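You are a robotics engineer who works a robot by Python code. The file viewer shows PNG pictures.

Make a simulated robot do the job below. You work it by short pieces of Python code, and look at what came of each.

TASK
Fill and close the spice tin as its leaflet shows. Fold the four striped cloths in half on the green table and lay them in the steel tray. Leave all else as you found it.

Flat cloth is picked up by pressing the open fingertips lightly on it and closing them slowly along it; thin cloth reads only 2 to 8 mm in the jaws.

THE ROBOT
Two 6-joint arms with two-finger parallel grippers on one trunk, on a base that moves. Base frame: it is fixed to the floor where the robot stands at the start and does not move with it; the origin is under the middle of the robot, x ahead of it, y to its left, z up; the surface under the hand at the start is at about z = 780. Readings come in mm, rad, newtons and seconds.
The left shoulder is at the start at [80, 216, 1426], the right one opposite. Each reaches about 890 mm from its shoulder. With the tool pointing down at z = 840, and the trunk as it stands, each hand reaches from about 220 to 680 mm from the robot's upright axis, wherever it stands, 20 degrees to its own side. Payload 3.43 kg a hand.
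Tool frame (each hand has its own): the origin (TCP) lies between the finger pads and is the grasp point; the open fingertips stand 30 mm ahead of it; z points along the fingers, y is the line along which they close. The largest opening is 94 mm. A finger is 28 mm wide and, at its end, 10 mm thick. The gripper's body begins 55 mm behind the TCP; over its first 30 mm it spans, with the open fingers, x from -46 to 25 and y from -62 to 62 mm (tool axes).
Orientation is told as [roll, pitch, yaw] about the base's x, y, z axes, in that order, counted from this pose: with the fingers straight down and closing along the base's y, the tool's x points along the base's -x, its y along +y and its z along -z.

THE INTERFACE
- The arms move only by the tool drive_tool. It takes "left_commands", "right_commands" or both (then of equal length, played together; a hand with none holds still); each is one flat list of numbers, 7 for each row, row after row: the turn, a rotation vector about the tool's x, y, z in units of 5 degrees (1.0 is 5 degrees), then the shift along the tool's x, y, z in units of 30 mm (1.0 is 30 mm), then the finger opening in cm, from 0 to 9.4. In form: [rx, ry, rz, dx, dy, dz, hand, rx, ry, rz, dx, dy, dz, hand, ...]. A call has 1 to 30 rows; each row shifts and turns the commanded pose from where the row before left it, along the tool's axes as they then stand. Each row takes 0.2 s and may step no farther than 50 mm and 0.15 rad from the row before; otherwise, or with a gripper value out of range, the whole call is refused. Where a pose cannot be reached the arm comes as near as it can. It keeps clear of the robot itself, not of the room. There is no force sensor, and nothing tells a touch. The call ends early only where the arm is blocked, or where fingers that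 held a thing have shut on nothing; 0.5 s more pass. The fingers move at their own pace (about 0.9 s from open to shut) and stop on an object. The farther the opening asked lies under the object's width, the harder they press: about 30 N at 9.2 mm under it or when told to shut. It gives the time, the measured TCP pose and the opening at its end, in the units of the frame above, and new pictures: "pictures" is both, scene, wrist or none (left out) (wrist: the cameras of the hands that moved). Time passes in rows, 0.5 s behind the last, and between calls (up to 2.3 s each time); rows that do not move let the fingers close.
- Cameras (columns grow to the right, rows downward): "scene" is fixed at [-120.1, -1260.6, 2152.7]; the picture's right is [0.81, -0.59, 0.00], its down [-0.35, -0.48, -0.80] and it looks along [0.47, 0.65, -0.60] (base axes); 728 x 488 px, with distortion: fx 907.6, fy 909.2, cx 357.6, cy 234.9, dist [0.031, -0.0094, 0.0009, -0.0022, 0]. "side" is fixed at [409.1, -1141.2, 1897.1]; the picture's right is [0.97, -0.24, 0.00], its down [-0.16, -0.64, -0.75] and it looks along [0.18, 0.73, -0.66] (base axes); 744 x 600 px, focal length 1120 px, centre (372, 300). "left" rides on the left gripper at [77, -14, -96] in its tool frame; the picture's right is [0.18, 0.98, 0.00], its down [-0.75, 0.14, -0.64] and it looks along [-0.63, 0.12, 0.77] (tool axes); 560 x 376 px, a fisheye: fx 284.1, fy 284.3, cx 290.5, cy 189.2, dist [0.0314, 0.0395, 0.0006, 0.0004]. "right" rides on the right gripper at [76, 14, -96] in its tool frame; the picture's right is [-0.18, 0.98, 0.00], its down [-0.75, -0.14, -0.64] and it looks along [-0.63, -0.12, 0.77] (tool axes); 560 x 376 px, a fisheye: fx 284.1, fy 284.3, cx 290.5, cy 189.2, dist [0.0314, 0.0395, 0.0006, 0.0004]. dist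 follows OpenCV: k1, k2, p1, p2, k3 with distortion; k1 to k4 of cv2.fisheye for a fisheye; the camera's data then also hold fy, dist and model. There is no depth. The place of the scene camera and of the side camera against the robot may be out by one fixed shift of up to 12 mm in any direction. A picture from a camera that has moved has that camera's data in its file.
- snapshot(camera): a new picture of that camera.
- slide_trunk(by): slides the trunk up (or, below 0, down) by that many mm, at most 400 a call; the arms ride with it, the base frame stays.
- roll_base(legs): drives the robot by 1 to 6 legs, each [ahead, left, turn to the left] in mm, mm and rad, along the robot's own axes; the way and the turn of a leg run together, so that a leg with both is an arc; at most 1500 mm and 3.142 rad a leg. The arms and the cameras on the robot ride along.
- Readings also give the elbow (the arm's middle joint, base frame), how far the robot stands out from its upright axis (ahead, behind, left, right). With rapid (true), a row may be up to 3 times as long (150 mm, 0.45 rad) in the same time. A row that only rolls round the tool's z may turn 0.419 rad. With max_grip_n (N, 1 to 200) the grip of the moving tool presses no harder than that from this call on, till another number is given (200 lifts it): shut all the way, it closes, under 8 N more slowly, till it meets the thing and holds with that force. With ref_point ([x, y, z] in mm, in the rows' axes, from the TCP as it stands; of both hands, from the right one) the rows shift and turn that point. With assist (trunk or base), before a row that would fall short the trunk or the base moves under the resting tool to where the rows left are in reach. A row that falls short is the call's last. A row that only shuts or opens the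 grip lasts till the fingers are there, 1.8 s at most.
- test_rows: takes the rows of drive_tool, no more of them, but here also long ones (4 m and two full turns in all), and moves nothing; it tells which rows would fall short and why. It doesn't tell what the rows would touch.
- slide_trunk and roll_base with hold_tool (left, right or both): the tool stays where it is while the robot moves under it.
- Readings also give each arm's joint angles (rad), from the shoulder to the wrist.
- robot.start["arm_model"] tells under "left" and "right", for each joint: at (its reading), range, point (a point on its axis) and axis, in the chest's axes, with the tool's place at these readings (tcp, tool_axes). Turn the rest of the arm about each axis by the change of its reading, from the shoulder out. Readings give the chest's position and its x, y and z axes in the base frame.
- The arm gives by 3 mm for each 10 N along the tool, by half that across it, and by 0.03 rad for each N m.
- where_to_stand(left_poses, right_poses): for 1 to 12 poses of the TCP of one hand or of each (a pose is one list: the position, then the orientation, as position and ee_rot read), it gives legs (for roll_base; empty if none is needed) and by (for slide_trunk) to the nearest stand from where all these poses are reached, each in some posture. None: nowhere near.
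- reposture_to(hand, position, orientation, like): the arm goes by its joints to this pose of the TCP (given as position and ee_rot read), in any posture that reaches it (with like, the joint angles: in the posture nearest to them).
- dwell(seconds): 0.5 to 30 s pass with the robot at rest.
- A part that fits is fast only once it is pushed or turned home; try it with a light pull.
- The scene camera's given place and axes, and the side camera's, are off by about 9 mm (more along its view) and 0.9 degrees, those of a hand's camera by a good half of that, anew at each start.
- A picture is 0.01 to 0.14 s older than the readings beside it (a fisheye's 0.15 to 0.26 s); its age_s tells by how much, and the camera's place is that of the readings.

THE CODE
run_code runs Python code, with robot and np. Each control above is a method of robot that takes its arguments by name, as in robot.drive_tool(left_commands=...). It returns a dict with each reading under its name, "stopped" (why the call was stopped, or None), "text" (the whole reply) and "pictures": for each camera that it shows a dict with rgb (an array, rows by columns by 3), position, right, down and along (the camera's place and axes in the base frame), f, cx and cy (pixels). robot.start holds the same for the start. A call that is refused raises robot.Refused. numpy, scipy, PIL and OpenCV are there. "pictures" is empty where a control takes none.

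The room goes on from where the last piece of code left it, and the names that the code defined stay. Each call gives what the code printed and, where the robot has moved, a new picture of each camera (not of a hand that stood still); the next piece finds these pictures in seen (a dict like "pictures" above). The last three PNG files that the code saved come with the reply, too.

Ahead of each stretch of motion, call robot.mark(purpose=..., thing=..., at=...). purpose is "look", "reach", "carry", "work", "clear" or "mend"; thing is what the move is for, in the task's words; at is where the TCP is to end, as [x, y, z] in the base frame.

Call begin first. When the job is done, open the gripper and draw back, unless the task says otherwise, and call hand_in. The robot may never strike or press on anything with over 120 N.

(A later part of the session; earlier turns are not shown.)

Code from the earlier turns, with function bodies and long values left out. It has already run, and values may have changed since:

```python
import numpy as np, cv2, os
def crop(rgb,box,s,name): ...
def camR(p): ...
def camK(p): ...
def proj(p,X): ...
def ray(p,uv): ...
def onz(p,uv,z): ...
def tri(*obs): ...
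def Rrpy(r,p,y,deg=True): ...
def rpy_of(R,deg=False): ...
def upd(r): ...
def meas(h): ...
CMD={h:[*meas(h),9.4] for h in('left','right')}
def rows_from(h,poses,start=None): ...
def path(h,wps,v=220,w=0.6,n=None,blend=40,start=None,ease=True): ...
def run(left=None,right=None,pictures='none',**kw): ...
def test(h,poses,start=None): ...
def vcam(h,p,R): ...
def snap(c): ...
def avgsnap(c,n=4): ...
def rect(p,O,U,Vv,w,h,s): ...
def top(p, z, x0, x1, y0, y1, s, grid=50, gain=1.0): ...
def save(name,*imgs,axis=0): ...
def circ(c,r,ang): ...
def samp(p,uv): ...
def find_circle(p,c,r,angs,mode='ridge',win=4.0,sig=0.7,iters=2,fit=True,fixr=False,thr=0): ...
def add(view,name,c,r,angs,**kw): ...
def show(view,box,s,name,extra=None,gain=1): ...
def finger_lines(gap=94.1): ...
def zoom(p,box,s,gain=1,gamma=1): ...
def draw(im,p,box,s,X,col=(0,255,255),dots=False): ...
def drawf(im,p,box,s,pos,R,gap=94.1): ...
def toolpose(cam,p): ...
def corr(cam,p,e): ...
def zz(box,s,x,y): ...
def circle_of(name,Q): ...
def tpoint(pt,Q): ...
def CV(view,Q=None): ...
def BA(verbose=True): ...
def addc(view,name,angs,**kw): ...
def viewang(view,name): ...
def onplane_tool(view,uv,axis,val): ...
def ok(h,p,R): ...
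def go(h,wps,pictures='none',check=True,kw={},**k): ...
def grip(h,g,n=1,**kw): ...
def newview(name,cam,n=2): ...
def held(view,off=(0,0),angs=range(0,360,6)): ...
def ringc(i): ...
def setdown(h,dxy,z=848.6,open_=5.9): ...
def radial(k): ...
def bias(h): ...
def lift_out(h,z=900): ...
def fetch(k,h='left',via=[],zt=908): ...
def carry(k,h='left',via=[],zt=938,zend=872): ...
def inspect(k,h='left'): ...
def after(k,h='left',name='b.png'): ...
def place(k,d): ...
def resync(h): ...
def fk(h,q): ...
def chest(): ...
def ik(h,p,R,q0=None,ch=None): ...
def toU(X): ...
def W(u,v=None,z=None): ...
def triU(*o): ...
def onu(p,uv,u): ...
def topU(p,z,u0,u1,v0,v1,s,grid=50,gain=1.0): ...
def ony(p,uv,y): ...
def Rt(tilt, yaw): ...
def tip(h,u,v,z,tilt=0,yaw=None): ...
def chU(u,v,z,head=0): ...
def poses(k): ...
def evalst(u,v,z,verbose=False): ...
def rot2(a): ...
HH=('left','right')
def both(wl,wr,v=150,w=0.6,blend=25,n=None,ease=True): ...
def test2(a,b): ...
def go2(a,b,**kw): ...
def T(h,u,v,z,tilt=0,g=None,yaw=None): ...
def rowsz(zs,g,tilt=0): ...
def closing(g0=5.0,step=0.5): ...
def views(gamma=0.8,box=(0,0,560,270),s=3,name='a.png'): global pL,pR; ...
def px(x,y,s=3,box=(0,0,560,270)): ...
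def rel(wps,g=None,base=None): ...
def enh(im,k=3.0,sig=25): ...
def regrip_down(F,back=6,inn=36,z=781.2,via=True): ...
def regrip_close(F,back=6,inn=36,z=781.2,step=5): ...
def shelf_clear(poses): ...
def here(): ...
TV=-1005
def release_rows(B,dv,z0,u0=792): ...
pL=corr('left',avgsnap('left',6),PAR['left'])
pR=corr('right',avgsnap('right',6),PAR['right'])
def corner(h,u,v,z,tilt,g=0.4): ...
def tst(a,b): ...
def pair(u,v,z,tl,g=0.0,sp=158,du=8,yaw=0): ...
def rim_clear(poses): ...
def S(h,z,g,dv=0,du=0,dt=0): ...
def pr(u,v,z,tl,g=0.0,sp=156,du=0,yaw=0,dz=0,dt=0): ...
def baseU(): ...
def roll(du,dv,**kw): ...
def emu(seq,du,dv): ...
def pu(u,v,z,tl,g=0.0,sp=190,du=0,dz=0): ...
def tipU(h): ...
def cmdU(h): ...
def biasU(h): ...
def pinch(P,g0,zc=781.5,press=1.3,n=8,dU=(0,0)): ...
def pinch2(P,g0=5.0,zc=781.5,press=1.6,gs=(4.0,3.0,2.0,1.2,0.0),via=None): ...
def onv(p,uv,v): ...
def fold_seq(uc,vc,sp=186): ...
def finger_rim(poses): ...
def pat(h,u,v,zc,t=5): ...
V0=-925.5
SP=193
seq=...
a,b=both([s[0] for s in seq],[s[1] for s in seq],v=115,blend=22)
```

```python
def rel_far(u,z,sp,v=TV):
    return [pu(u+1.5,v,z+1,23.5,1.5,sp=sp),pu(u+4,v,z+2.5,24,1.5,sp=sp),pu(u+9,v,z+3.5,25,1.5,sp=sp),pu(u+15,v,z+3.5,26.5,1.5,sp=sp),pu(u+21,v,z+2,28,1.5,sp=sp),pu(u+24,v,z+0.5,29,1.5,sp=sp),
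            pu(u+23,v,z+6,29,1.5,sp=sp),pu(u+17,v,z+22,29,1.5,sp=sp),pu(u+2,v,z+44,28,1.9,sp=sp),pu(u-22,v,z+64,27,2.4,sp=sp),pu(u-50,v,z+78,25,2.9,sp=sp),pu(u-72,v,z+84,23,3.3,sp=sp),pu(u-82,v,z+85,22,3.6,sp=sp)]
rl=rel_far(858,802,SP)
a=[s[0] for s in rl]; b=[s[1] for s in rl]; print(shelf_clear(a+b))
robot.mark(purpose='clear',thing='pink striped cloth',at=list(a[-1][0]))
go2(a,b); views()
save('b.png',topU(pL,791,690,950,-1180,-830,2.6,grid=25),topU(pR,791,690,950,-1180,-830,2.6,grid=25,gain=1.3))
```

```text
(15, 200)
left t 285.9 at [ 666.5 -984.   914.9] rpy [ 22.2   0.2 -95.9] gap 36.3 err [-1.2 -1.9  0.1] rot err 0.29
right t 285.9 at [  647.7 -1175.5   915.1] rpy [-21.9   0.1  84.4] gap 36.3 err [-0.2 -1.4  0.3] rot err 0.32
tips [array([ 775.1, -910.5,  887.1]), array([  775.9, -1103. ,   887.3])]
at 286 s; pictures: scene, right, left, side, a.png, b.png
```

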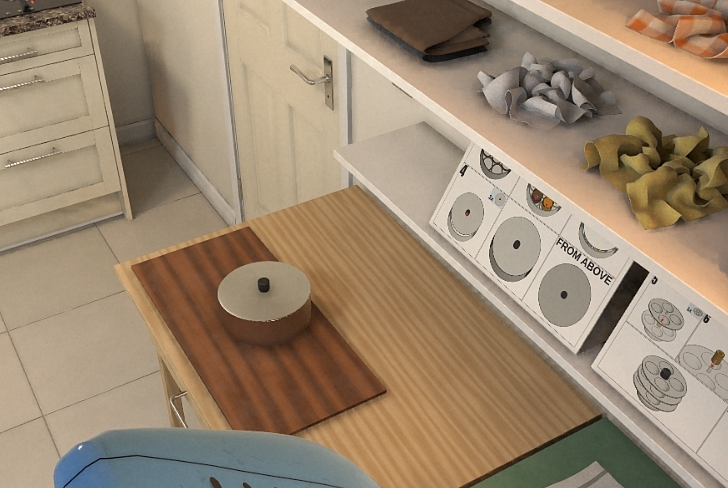

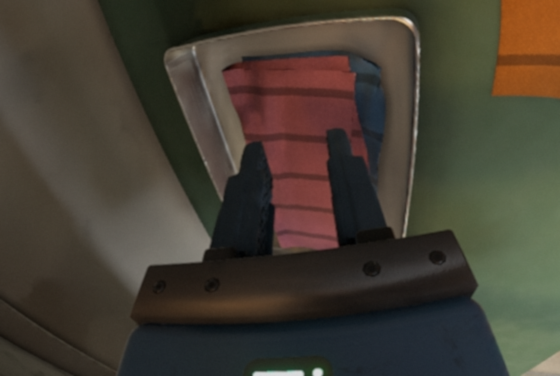

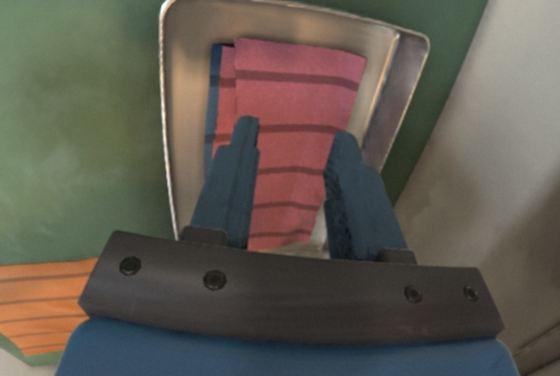

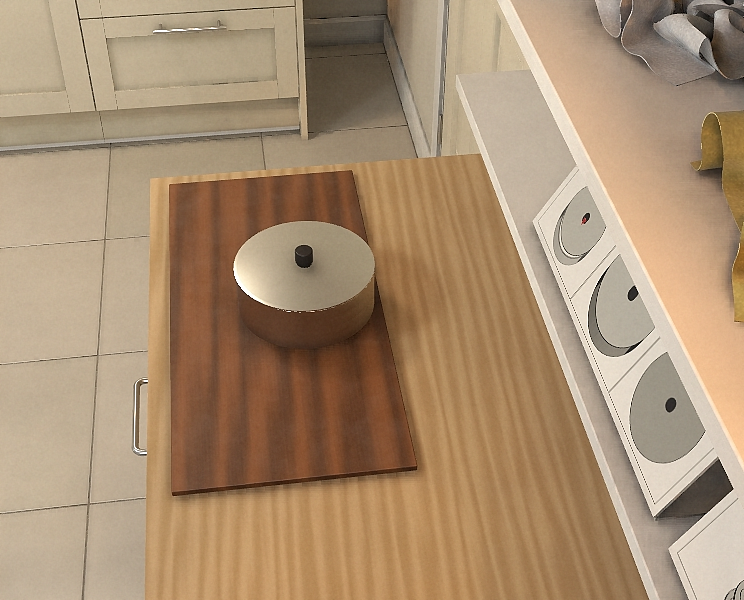

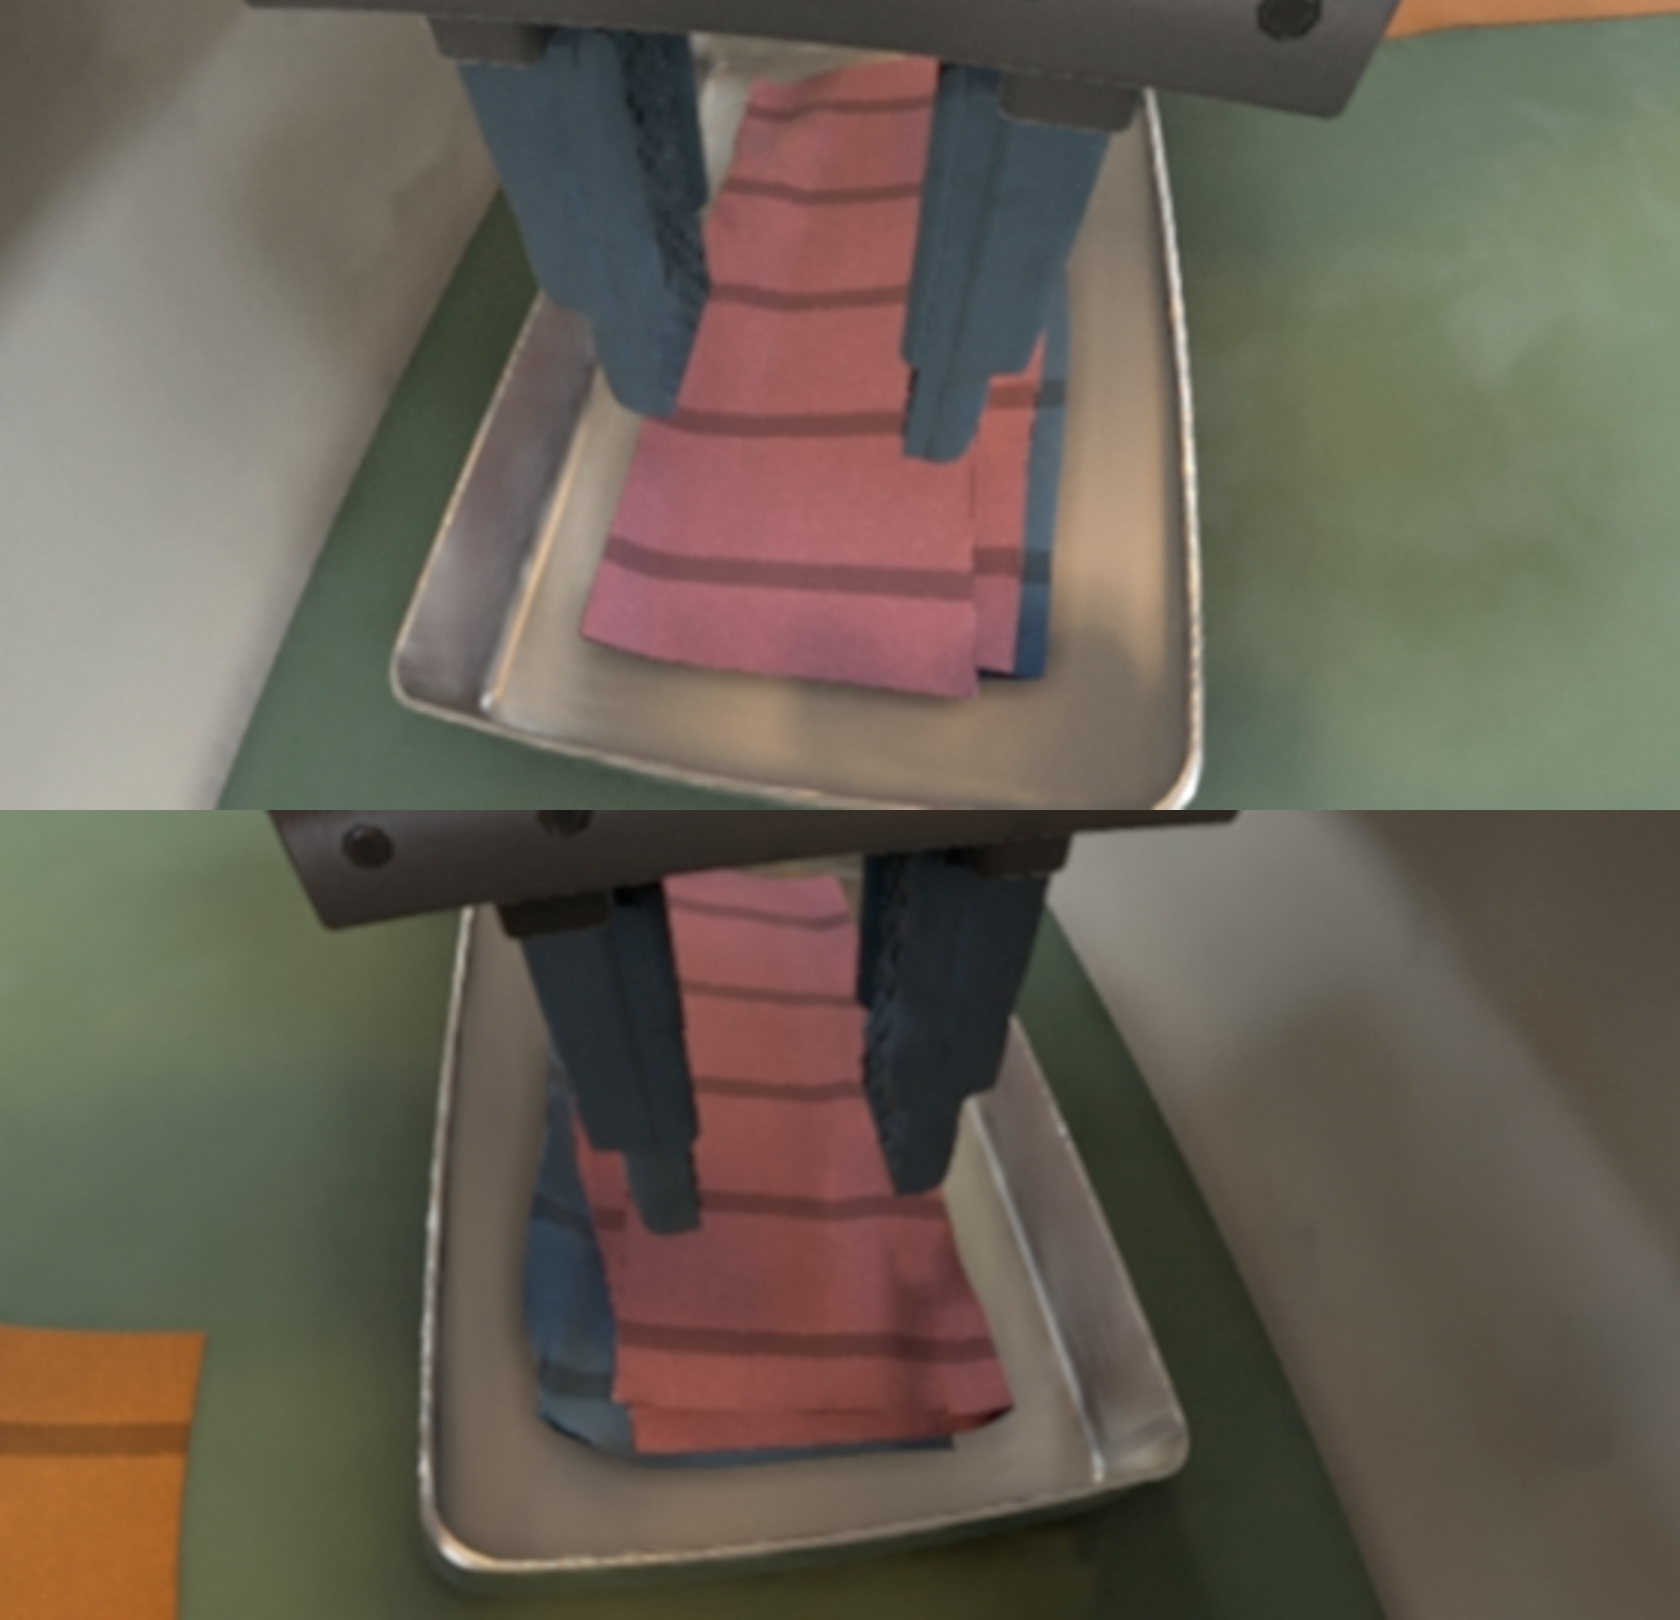

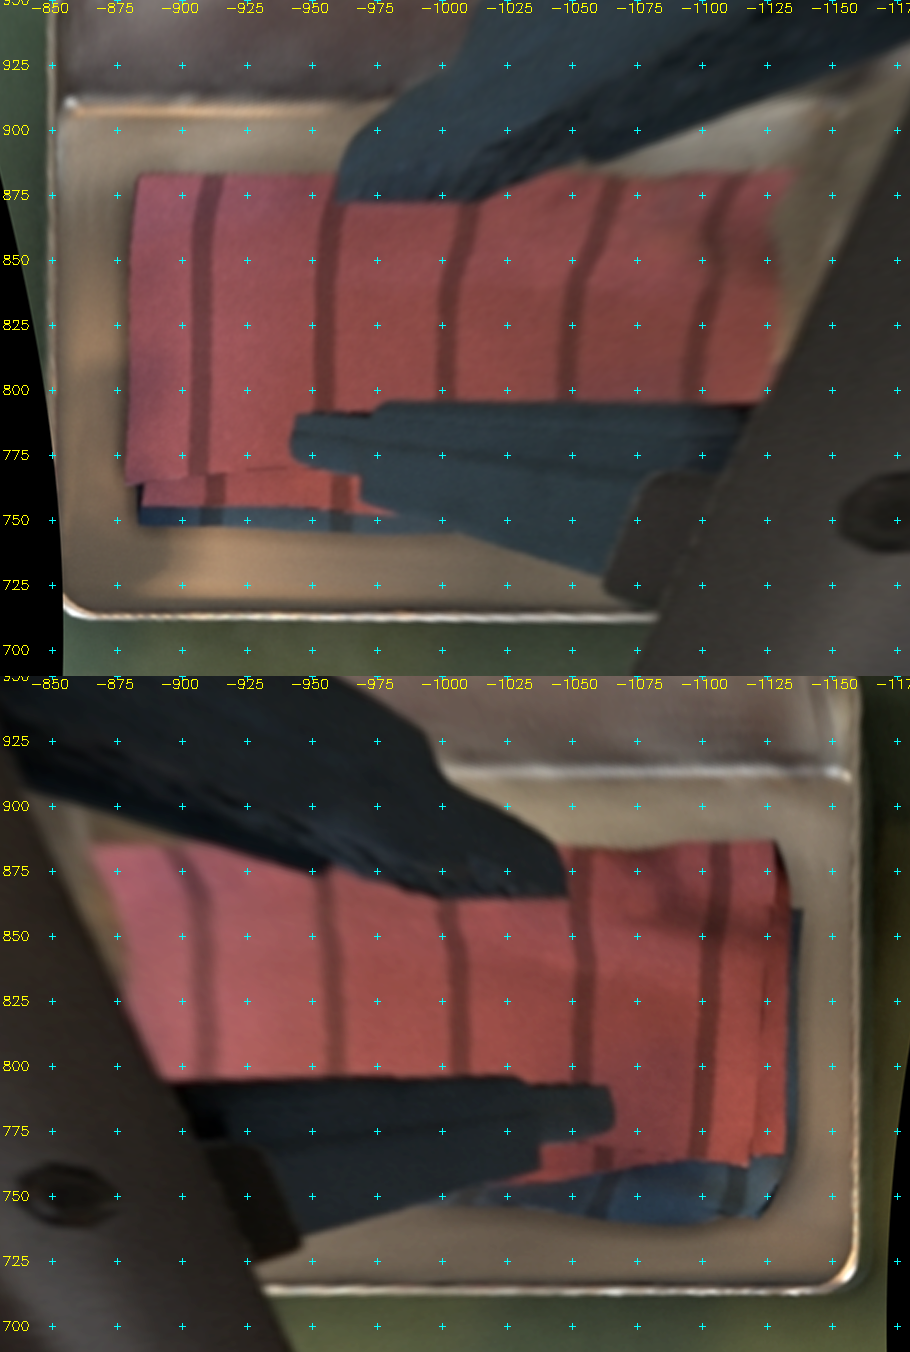

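```python
seq=[pu(670,-1110,888,16,4.6,sp=180),pu(565,-1198,860,9,5.1,sp=168),pu(521,-1213,838,5,5.1,sp=166)]
a,b=both([s[0] for s in seq],[s[1] for s in seq],v=170,blend=30); print(len(a),shelf_clear(a+b),rim_clear(a+b))
robot.mark(purpose='reach',thing='orange striped cloth (middle line)',at=list(T('left',520,-1131,781,0,5)[0]))
go2(a,b); views(s=2)
save('b.png',topU(pL,781.5,370,690,-1380,-1060,2.6,grid=25),topU(pR,781.5,370,690,-1440,-1120,2.6,grid=25),axis=1)
```

```text
12 (70, 6) 123
left t 288.8 at [  398.8 -1179.2   867.3] rpy [  5.2   0.  -96.2] gap 51.2 err [-1.1 -2.  -0.6] rot err 0.38
right t 288.8 at [  383.1 -1344.1   867.7] rpy [-5.  -0.1 84.2] gap 51.5 err [ 0.2 -1.8 -0.2] rot err 0.16
tips [array([  520.2, -1132.2,   837.4]), array([  521.4, -1297.7,   837.8])]
at 289 s; pictures: scene, right, left, side, a.png, b.png
```

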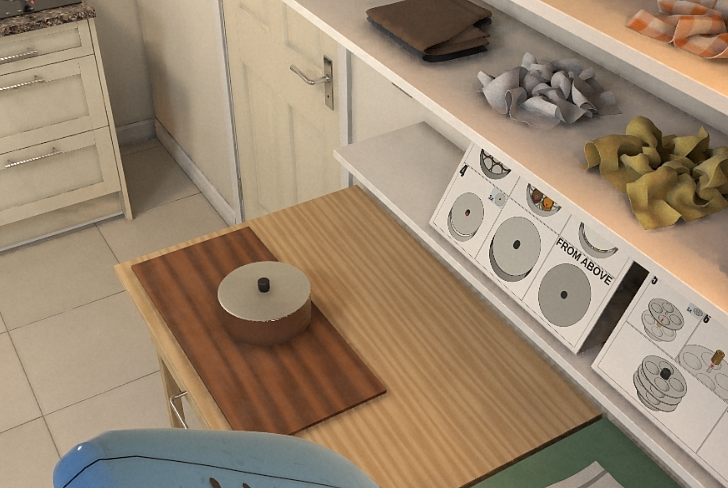

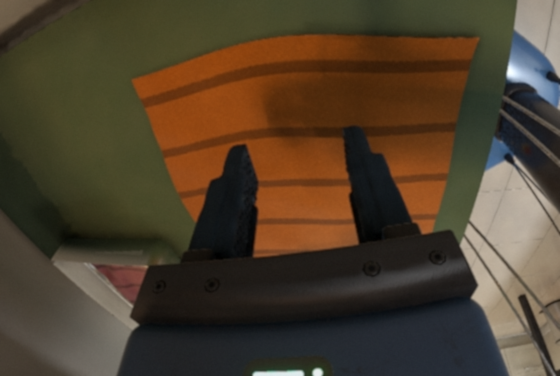

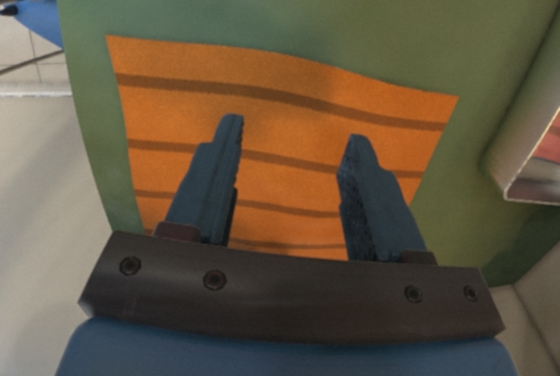

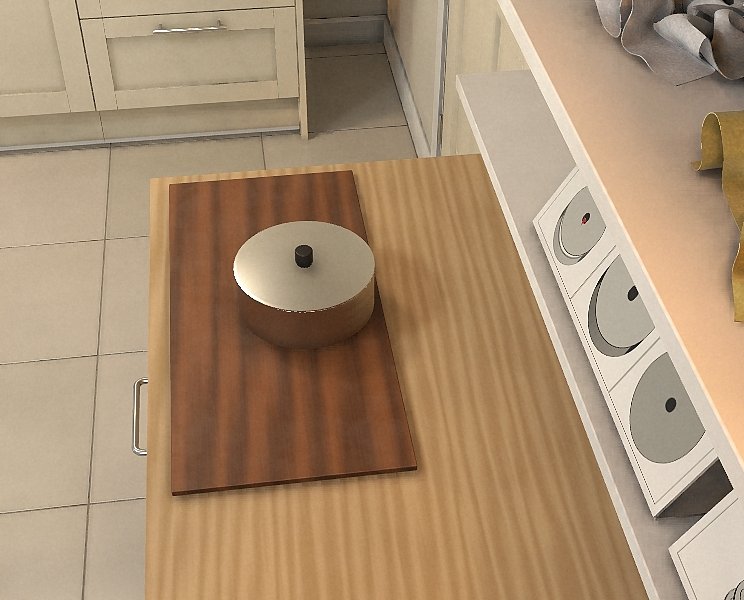

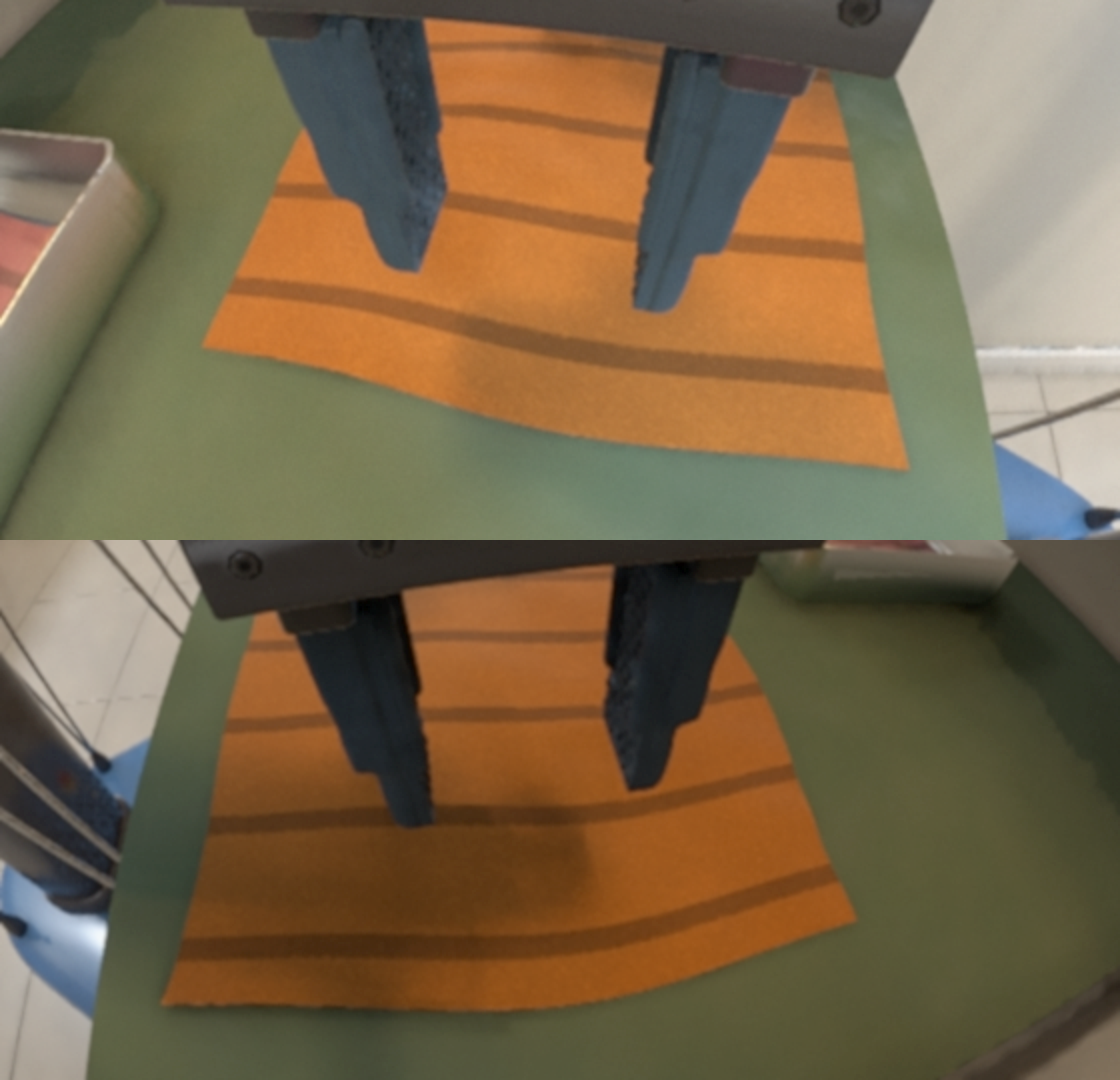

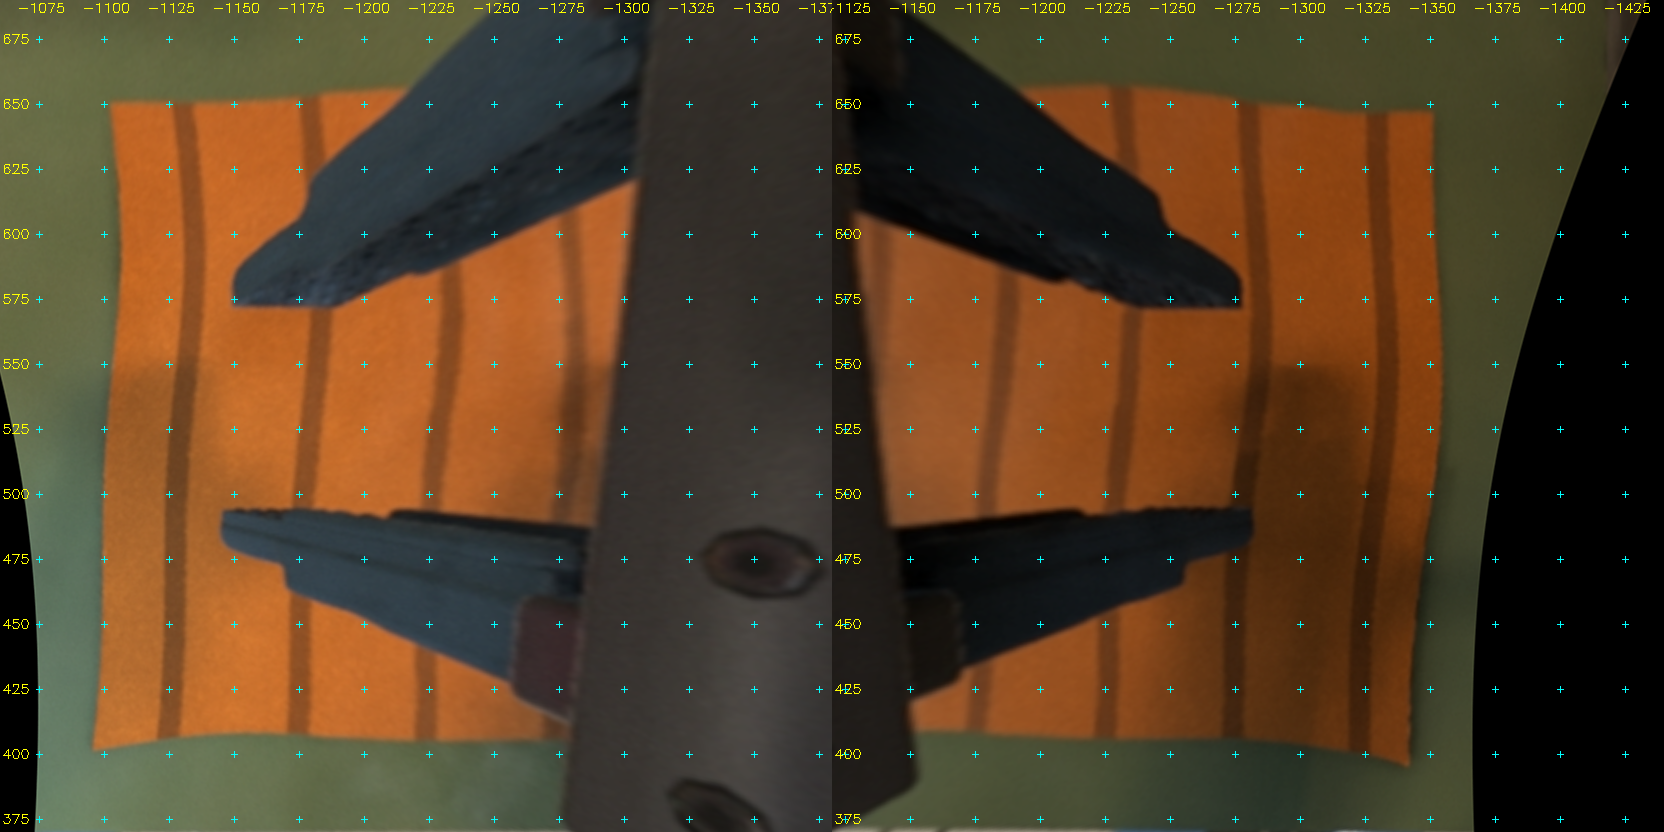

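```python
def tilt_of(R): z=toU(R[:,2]); return np.degrees(np.arctan2(z[0],-z[2]))
def pinch3(P,g0=5.1,zc=781.5,press=2.5,gs=(4.1,3.1,2.1,1.2,0.0),extra=-0.1):
    B={h:biasU(h) for h in HH}; dt={h:tilt_of(CMD[h][1])-tilt_of(meas(h)[1])+extra for h in HH}; print(dt,B)
    Q={h:(P[h][0]-B[h][0],P[h][1]-B[h][1]) for h in HH}
    wl,wr=[[T(h,*Q[h],812,1+dt[h],g0),T(h,*Q[h],788,dt[h],g0)] for h in HH]
    out=list(both(wl,wr,v=110,blend=12))
    for i,h in enumerate(HH):
        z=zc-press-B[h][2]
        out[i]+=[T(h,*Q[h],z+3.5,dt[h],g0),T(h,*Q[h],z,dt[h],g0)]+[T(h,*Q[h],z,dt[h],float(g)) for g in gs]
    return go2(*out)
P=dict(left=(528,-1132),right=(524.5,-1297.5))
pinch3(P); views(s=2)
save('b.png',topU(pL,781.5,390,670,-1230,-1070,4,grid=25),topU(pR,781.5,390,670,-1380,-1220,4,grid=25,gain=1.3),axis=1)
```

```text
{'left': np.float64(-0.31383526077894464), 'right': np.float64(-0.08452643142325336)} {'left': array([-0.8, -2.2, -0.6]), 'right': array([ 0.4, -1.7, -0.2])}
left t 297.3 at [  409.4 -1180.2   811.5] rpy [ -0.3   0.1 -96. ] gap 2.6 err [-1.  -2.1  1.9] rot err 0.19
right t 297.3 at [  387.4 -1343.6   811.4] rpy [ 0.2  0.  84.2] gap 4.3 err [-1.3 -0.9  2.2] rot err 0.14
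tips [array([  528. , -1132. ,   781.5]), array([  522.9, -1296.8,   781.4])]
at 297 s; pictures: scene, right, left, side, a.png, b.png
```

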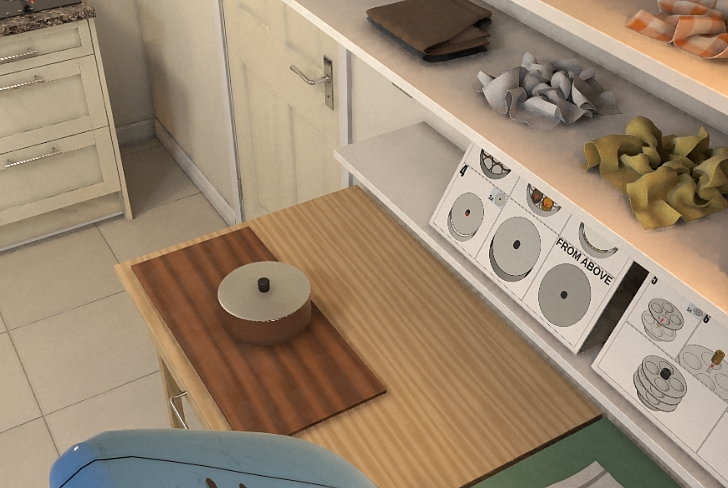

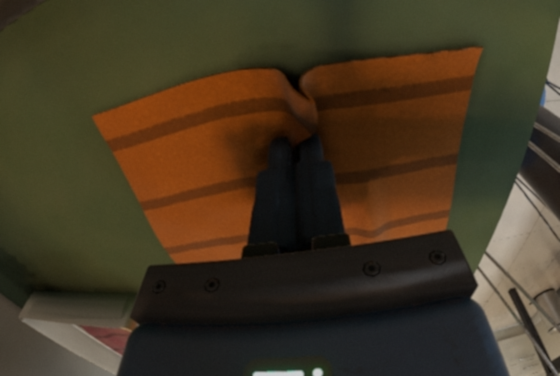

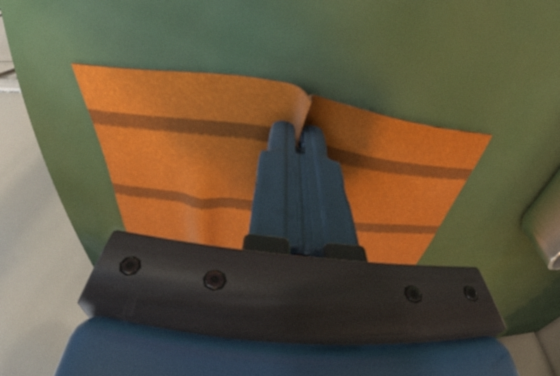

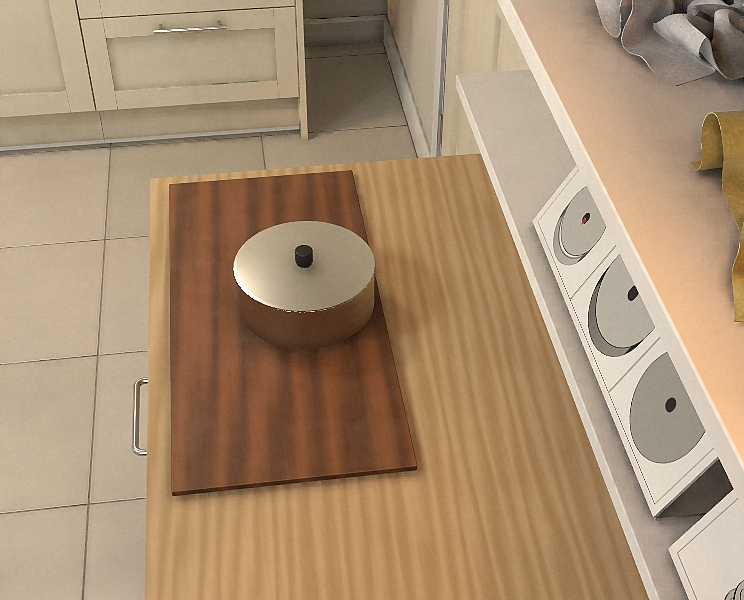

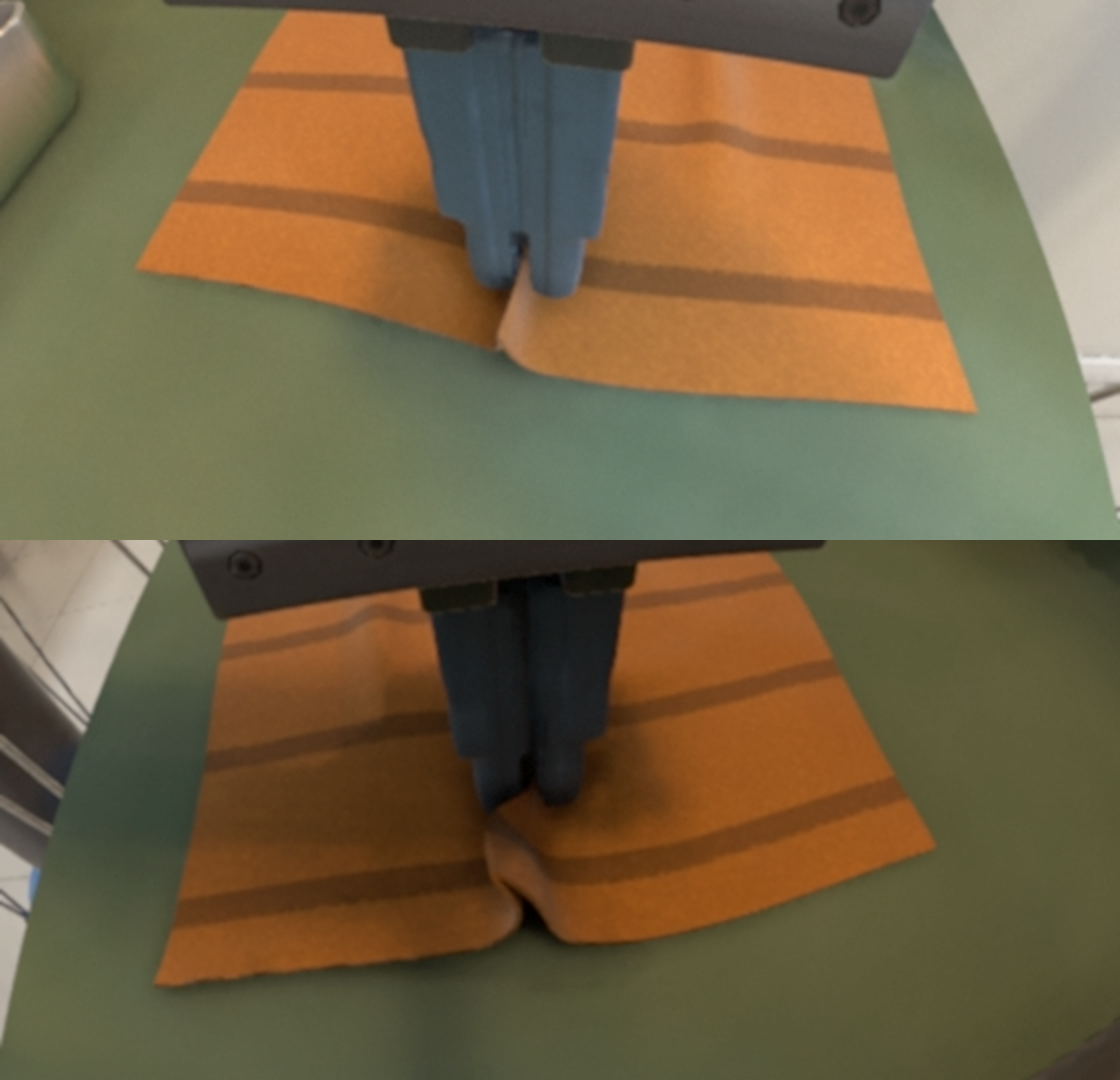

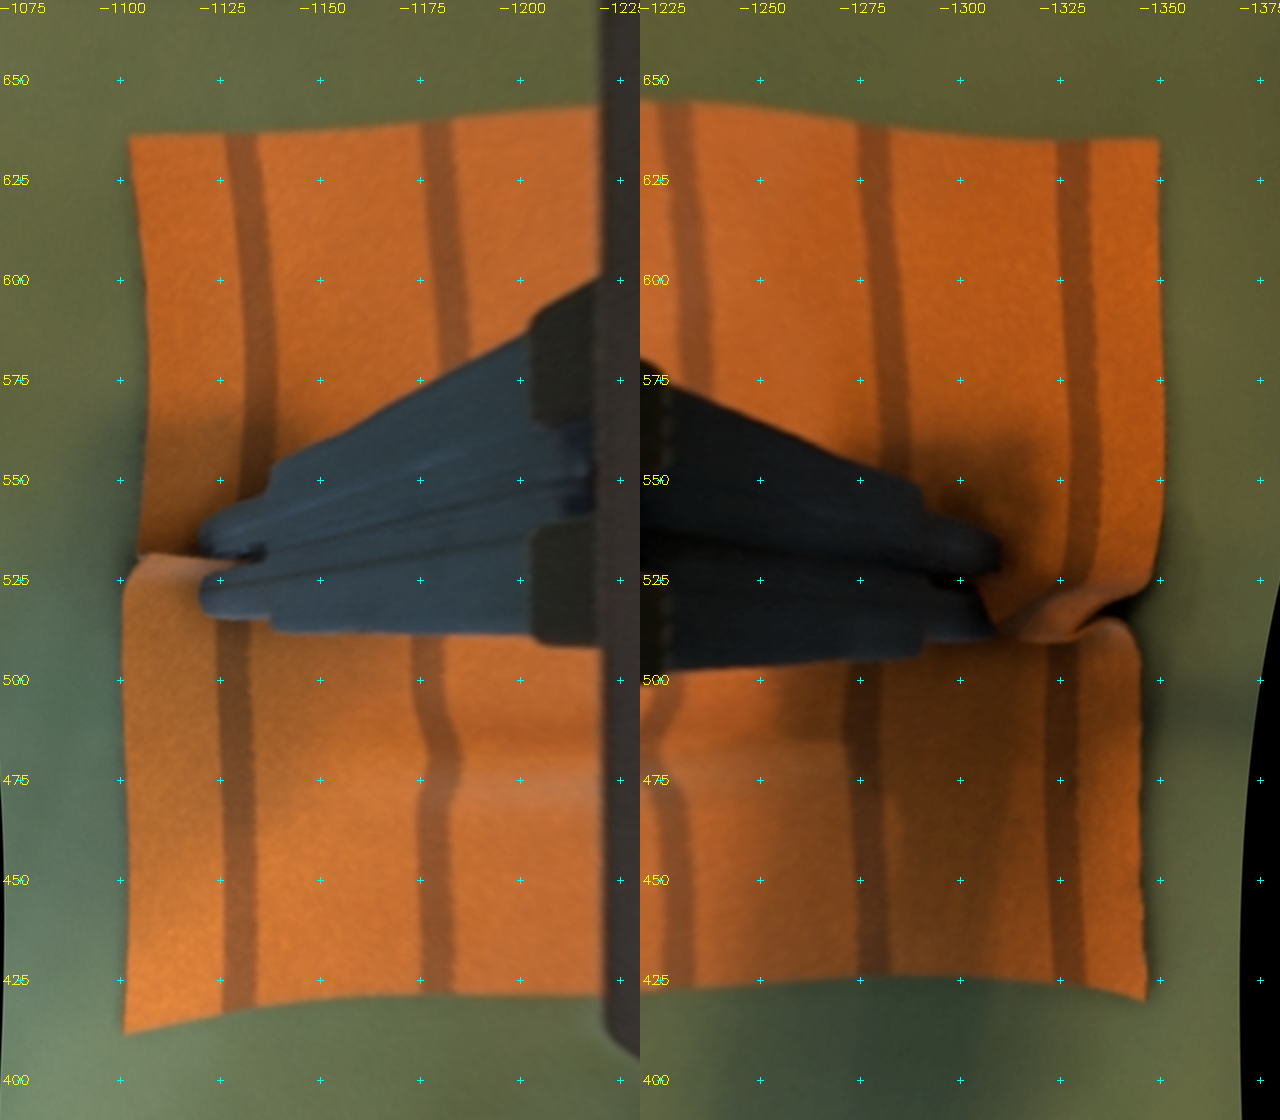

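```python
V0=-1213; SP=166.5
seq=[pu(529,V0+2,815,3,sp=SP,du=-4),pu(548,V0+20,872,14,sp=SP,du=-3),pu(566,V0+50,915,21,sp=SP,du=-1),pu(574,V0+62,903,20,sp=SP),pu(622,V0+66,848,14,sp=SP),pu(676,V0+66,791,9,sp=SP)]
a,b=both([s[0] for s in seq],[s[1] for s in seq],v=115,blend=20); print(len(a),shelf_clear(a+b),rim_clear(a+b))
robot.mark(purpose='work',thing='orange striped cloth (fold in half on the green table)',at=list(seq[-1][0][0]))
go2(a,b); views(s=2)
save('b.png',topU(pL,782.5,530,730,-1170,-1010,4,grid=25),topU(pR,782.5,530,730,-1320,-1160,4,grid=25,gain=1.3),axis=1)
```

```text
16 (129, 7) 60
left t 301.0 at [  557.4 -1129.    820.6] rpy [  9.    0.4 -95.9] gap 2.6 err [-1.4 -2.1 -0. ] rot err 0.40
right t 301.0 at [  541.4 -1294.3   821.1] rpy [-9.  -0.4 84.2] gap 2.0 err [-0.3 -1.8  0.5] rot err 0.41
tips [array([  674.8, -1065.8,   791. ]), array([  675.8, -1231.8,   791.5])]
at 301 s; pictures: scene, right, left, side, a.png, b.png
```

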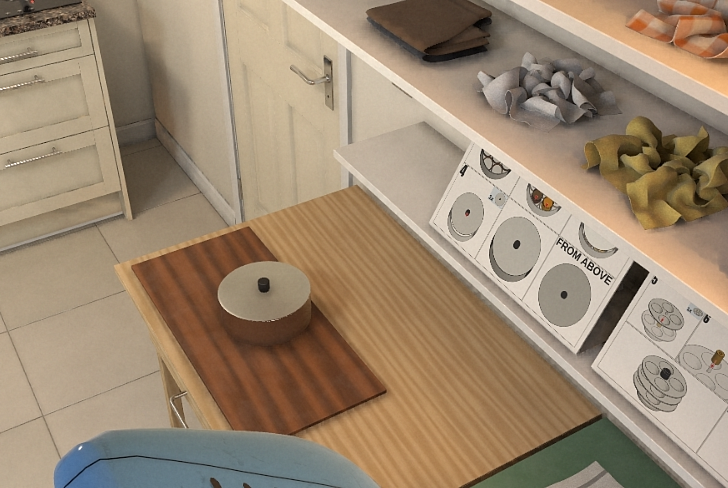

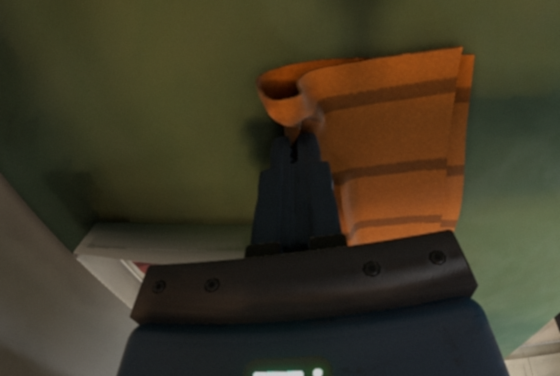

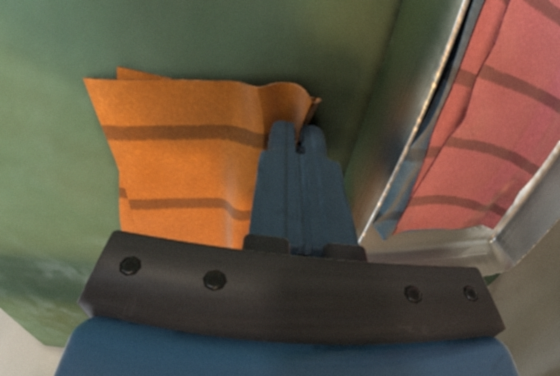

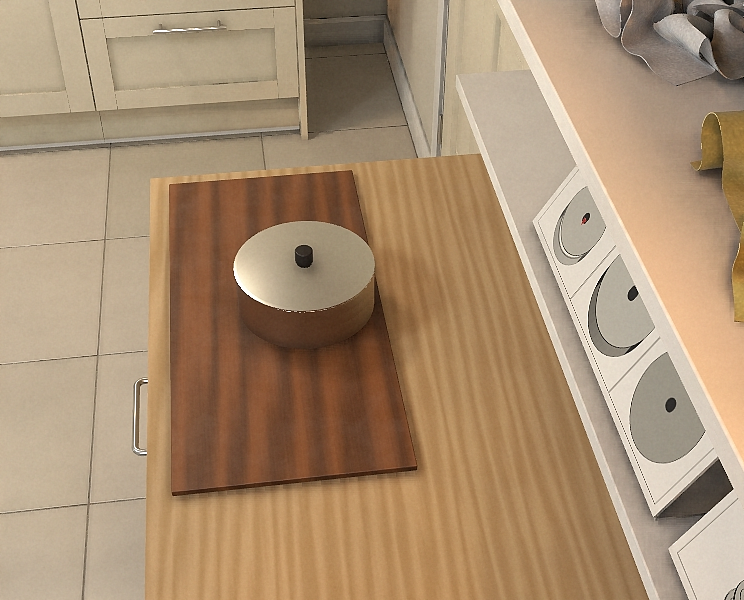

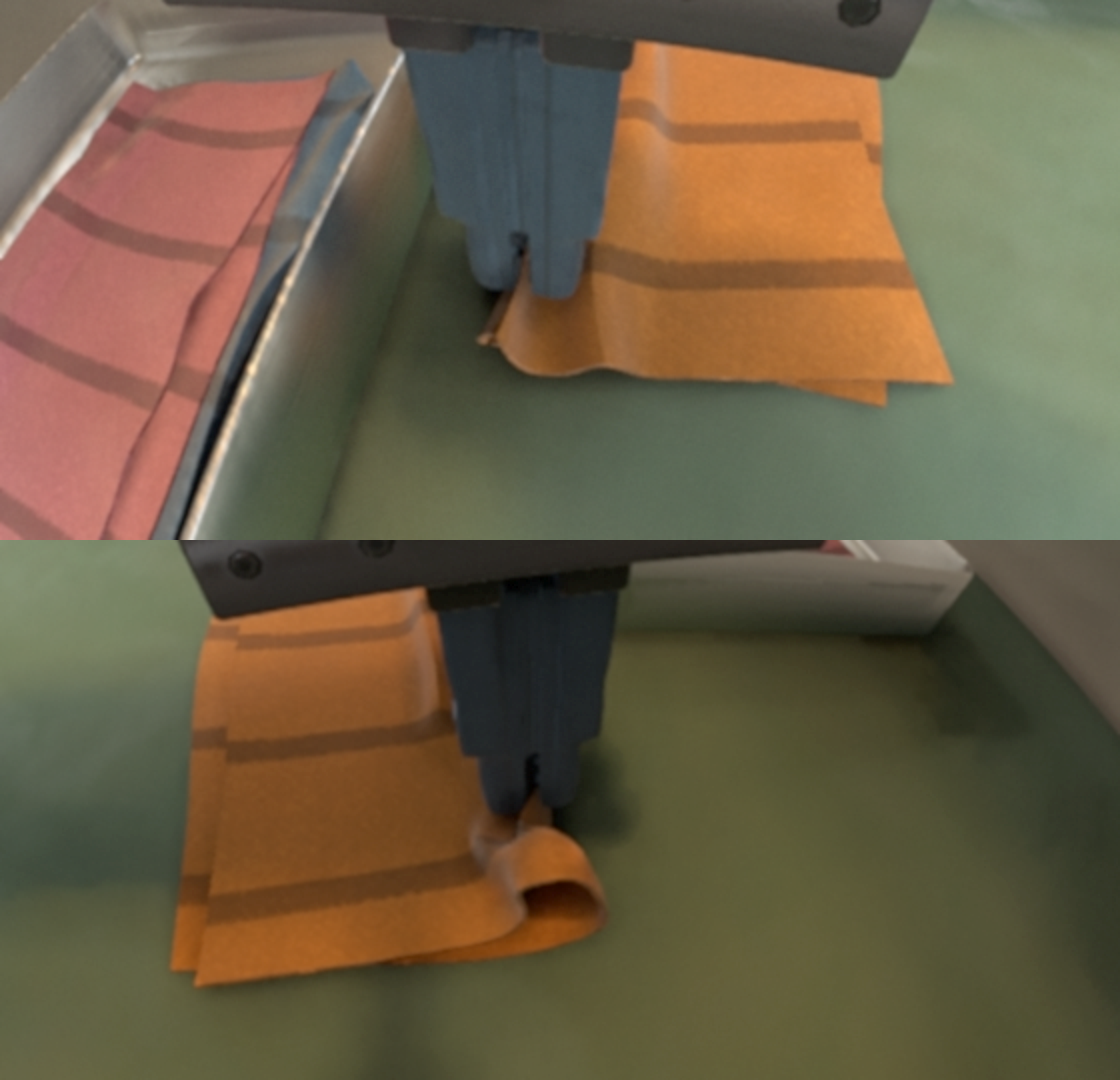

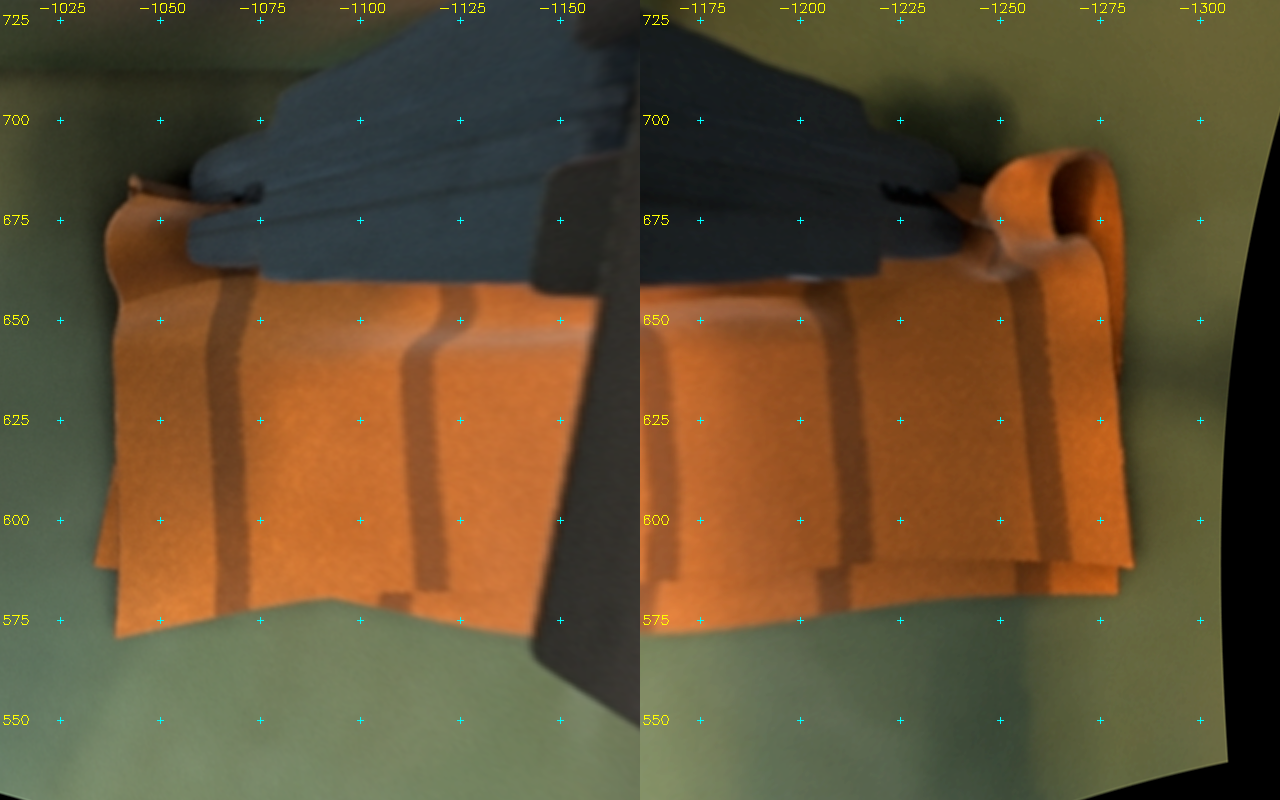

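```python
VT=-993
seq=[pu(674,V0+70,850,14,sp=SP),pu(676,V0+120,925,23,sp=SP),pu(700,VT-25,960,27,sp=SP),pu(738,VT,958,26,sp=SP),pu(741,VT,920,22,sp=SP),pu(757,VT,902,21,sp=SP),pu(812,VT,852,22,sp=SP),pu(848,VT,816,23,sp=SP),pu(858,VT,807,23,sp=SP)]
a,b=both([s[0] for s in seq],[s[1] for s in seq],v=115,blend=22); print(len(a),shelf_clear(a+b),rim_clear(a+b))
robot.mark(purpose='carry',thing='orange striped cloth (folded) to the steel tray',at=list(seq[-1][0][0]))
go2(a,b); views(box=(100,10,520,260),s=3)
save('b.png',topU(pL,795,690,950,-1010,-830,4,grid=25),topU(pR,795,690,950,-1180,-1000,4,grid=25,gain=1.3),axis=1)
```

```text
23 (22, 73) 48
left t 306.1 at [ 748.3 -993.6  835.3] rpy [ 22.8   0.  -96. ] gap 2.6 err [-0.3 -1.9  0.7] rot err 0.25
right t 306.1 at [  731.3 -1158.3   834.7] rpy [-22.8  -0.3  84. ] gap 2.0 err [-0.3 -1.   0.1] rot err 0.37
tips [array([ 857.8, -911.7,  807.6]), array([  857.7, -1077.2,   807. ])]
at 306 s; pictures: scene, right, left, side, a.png, b.png
```

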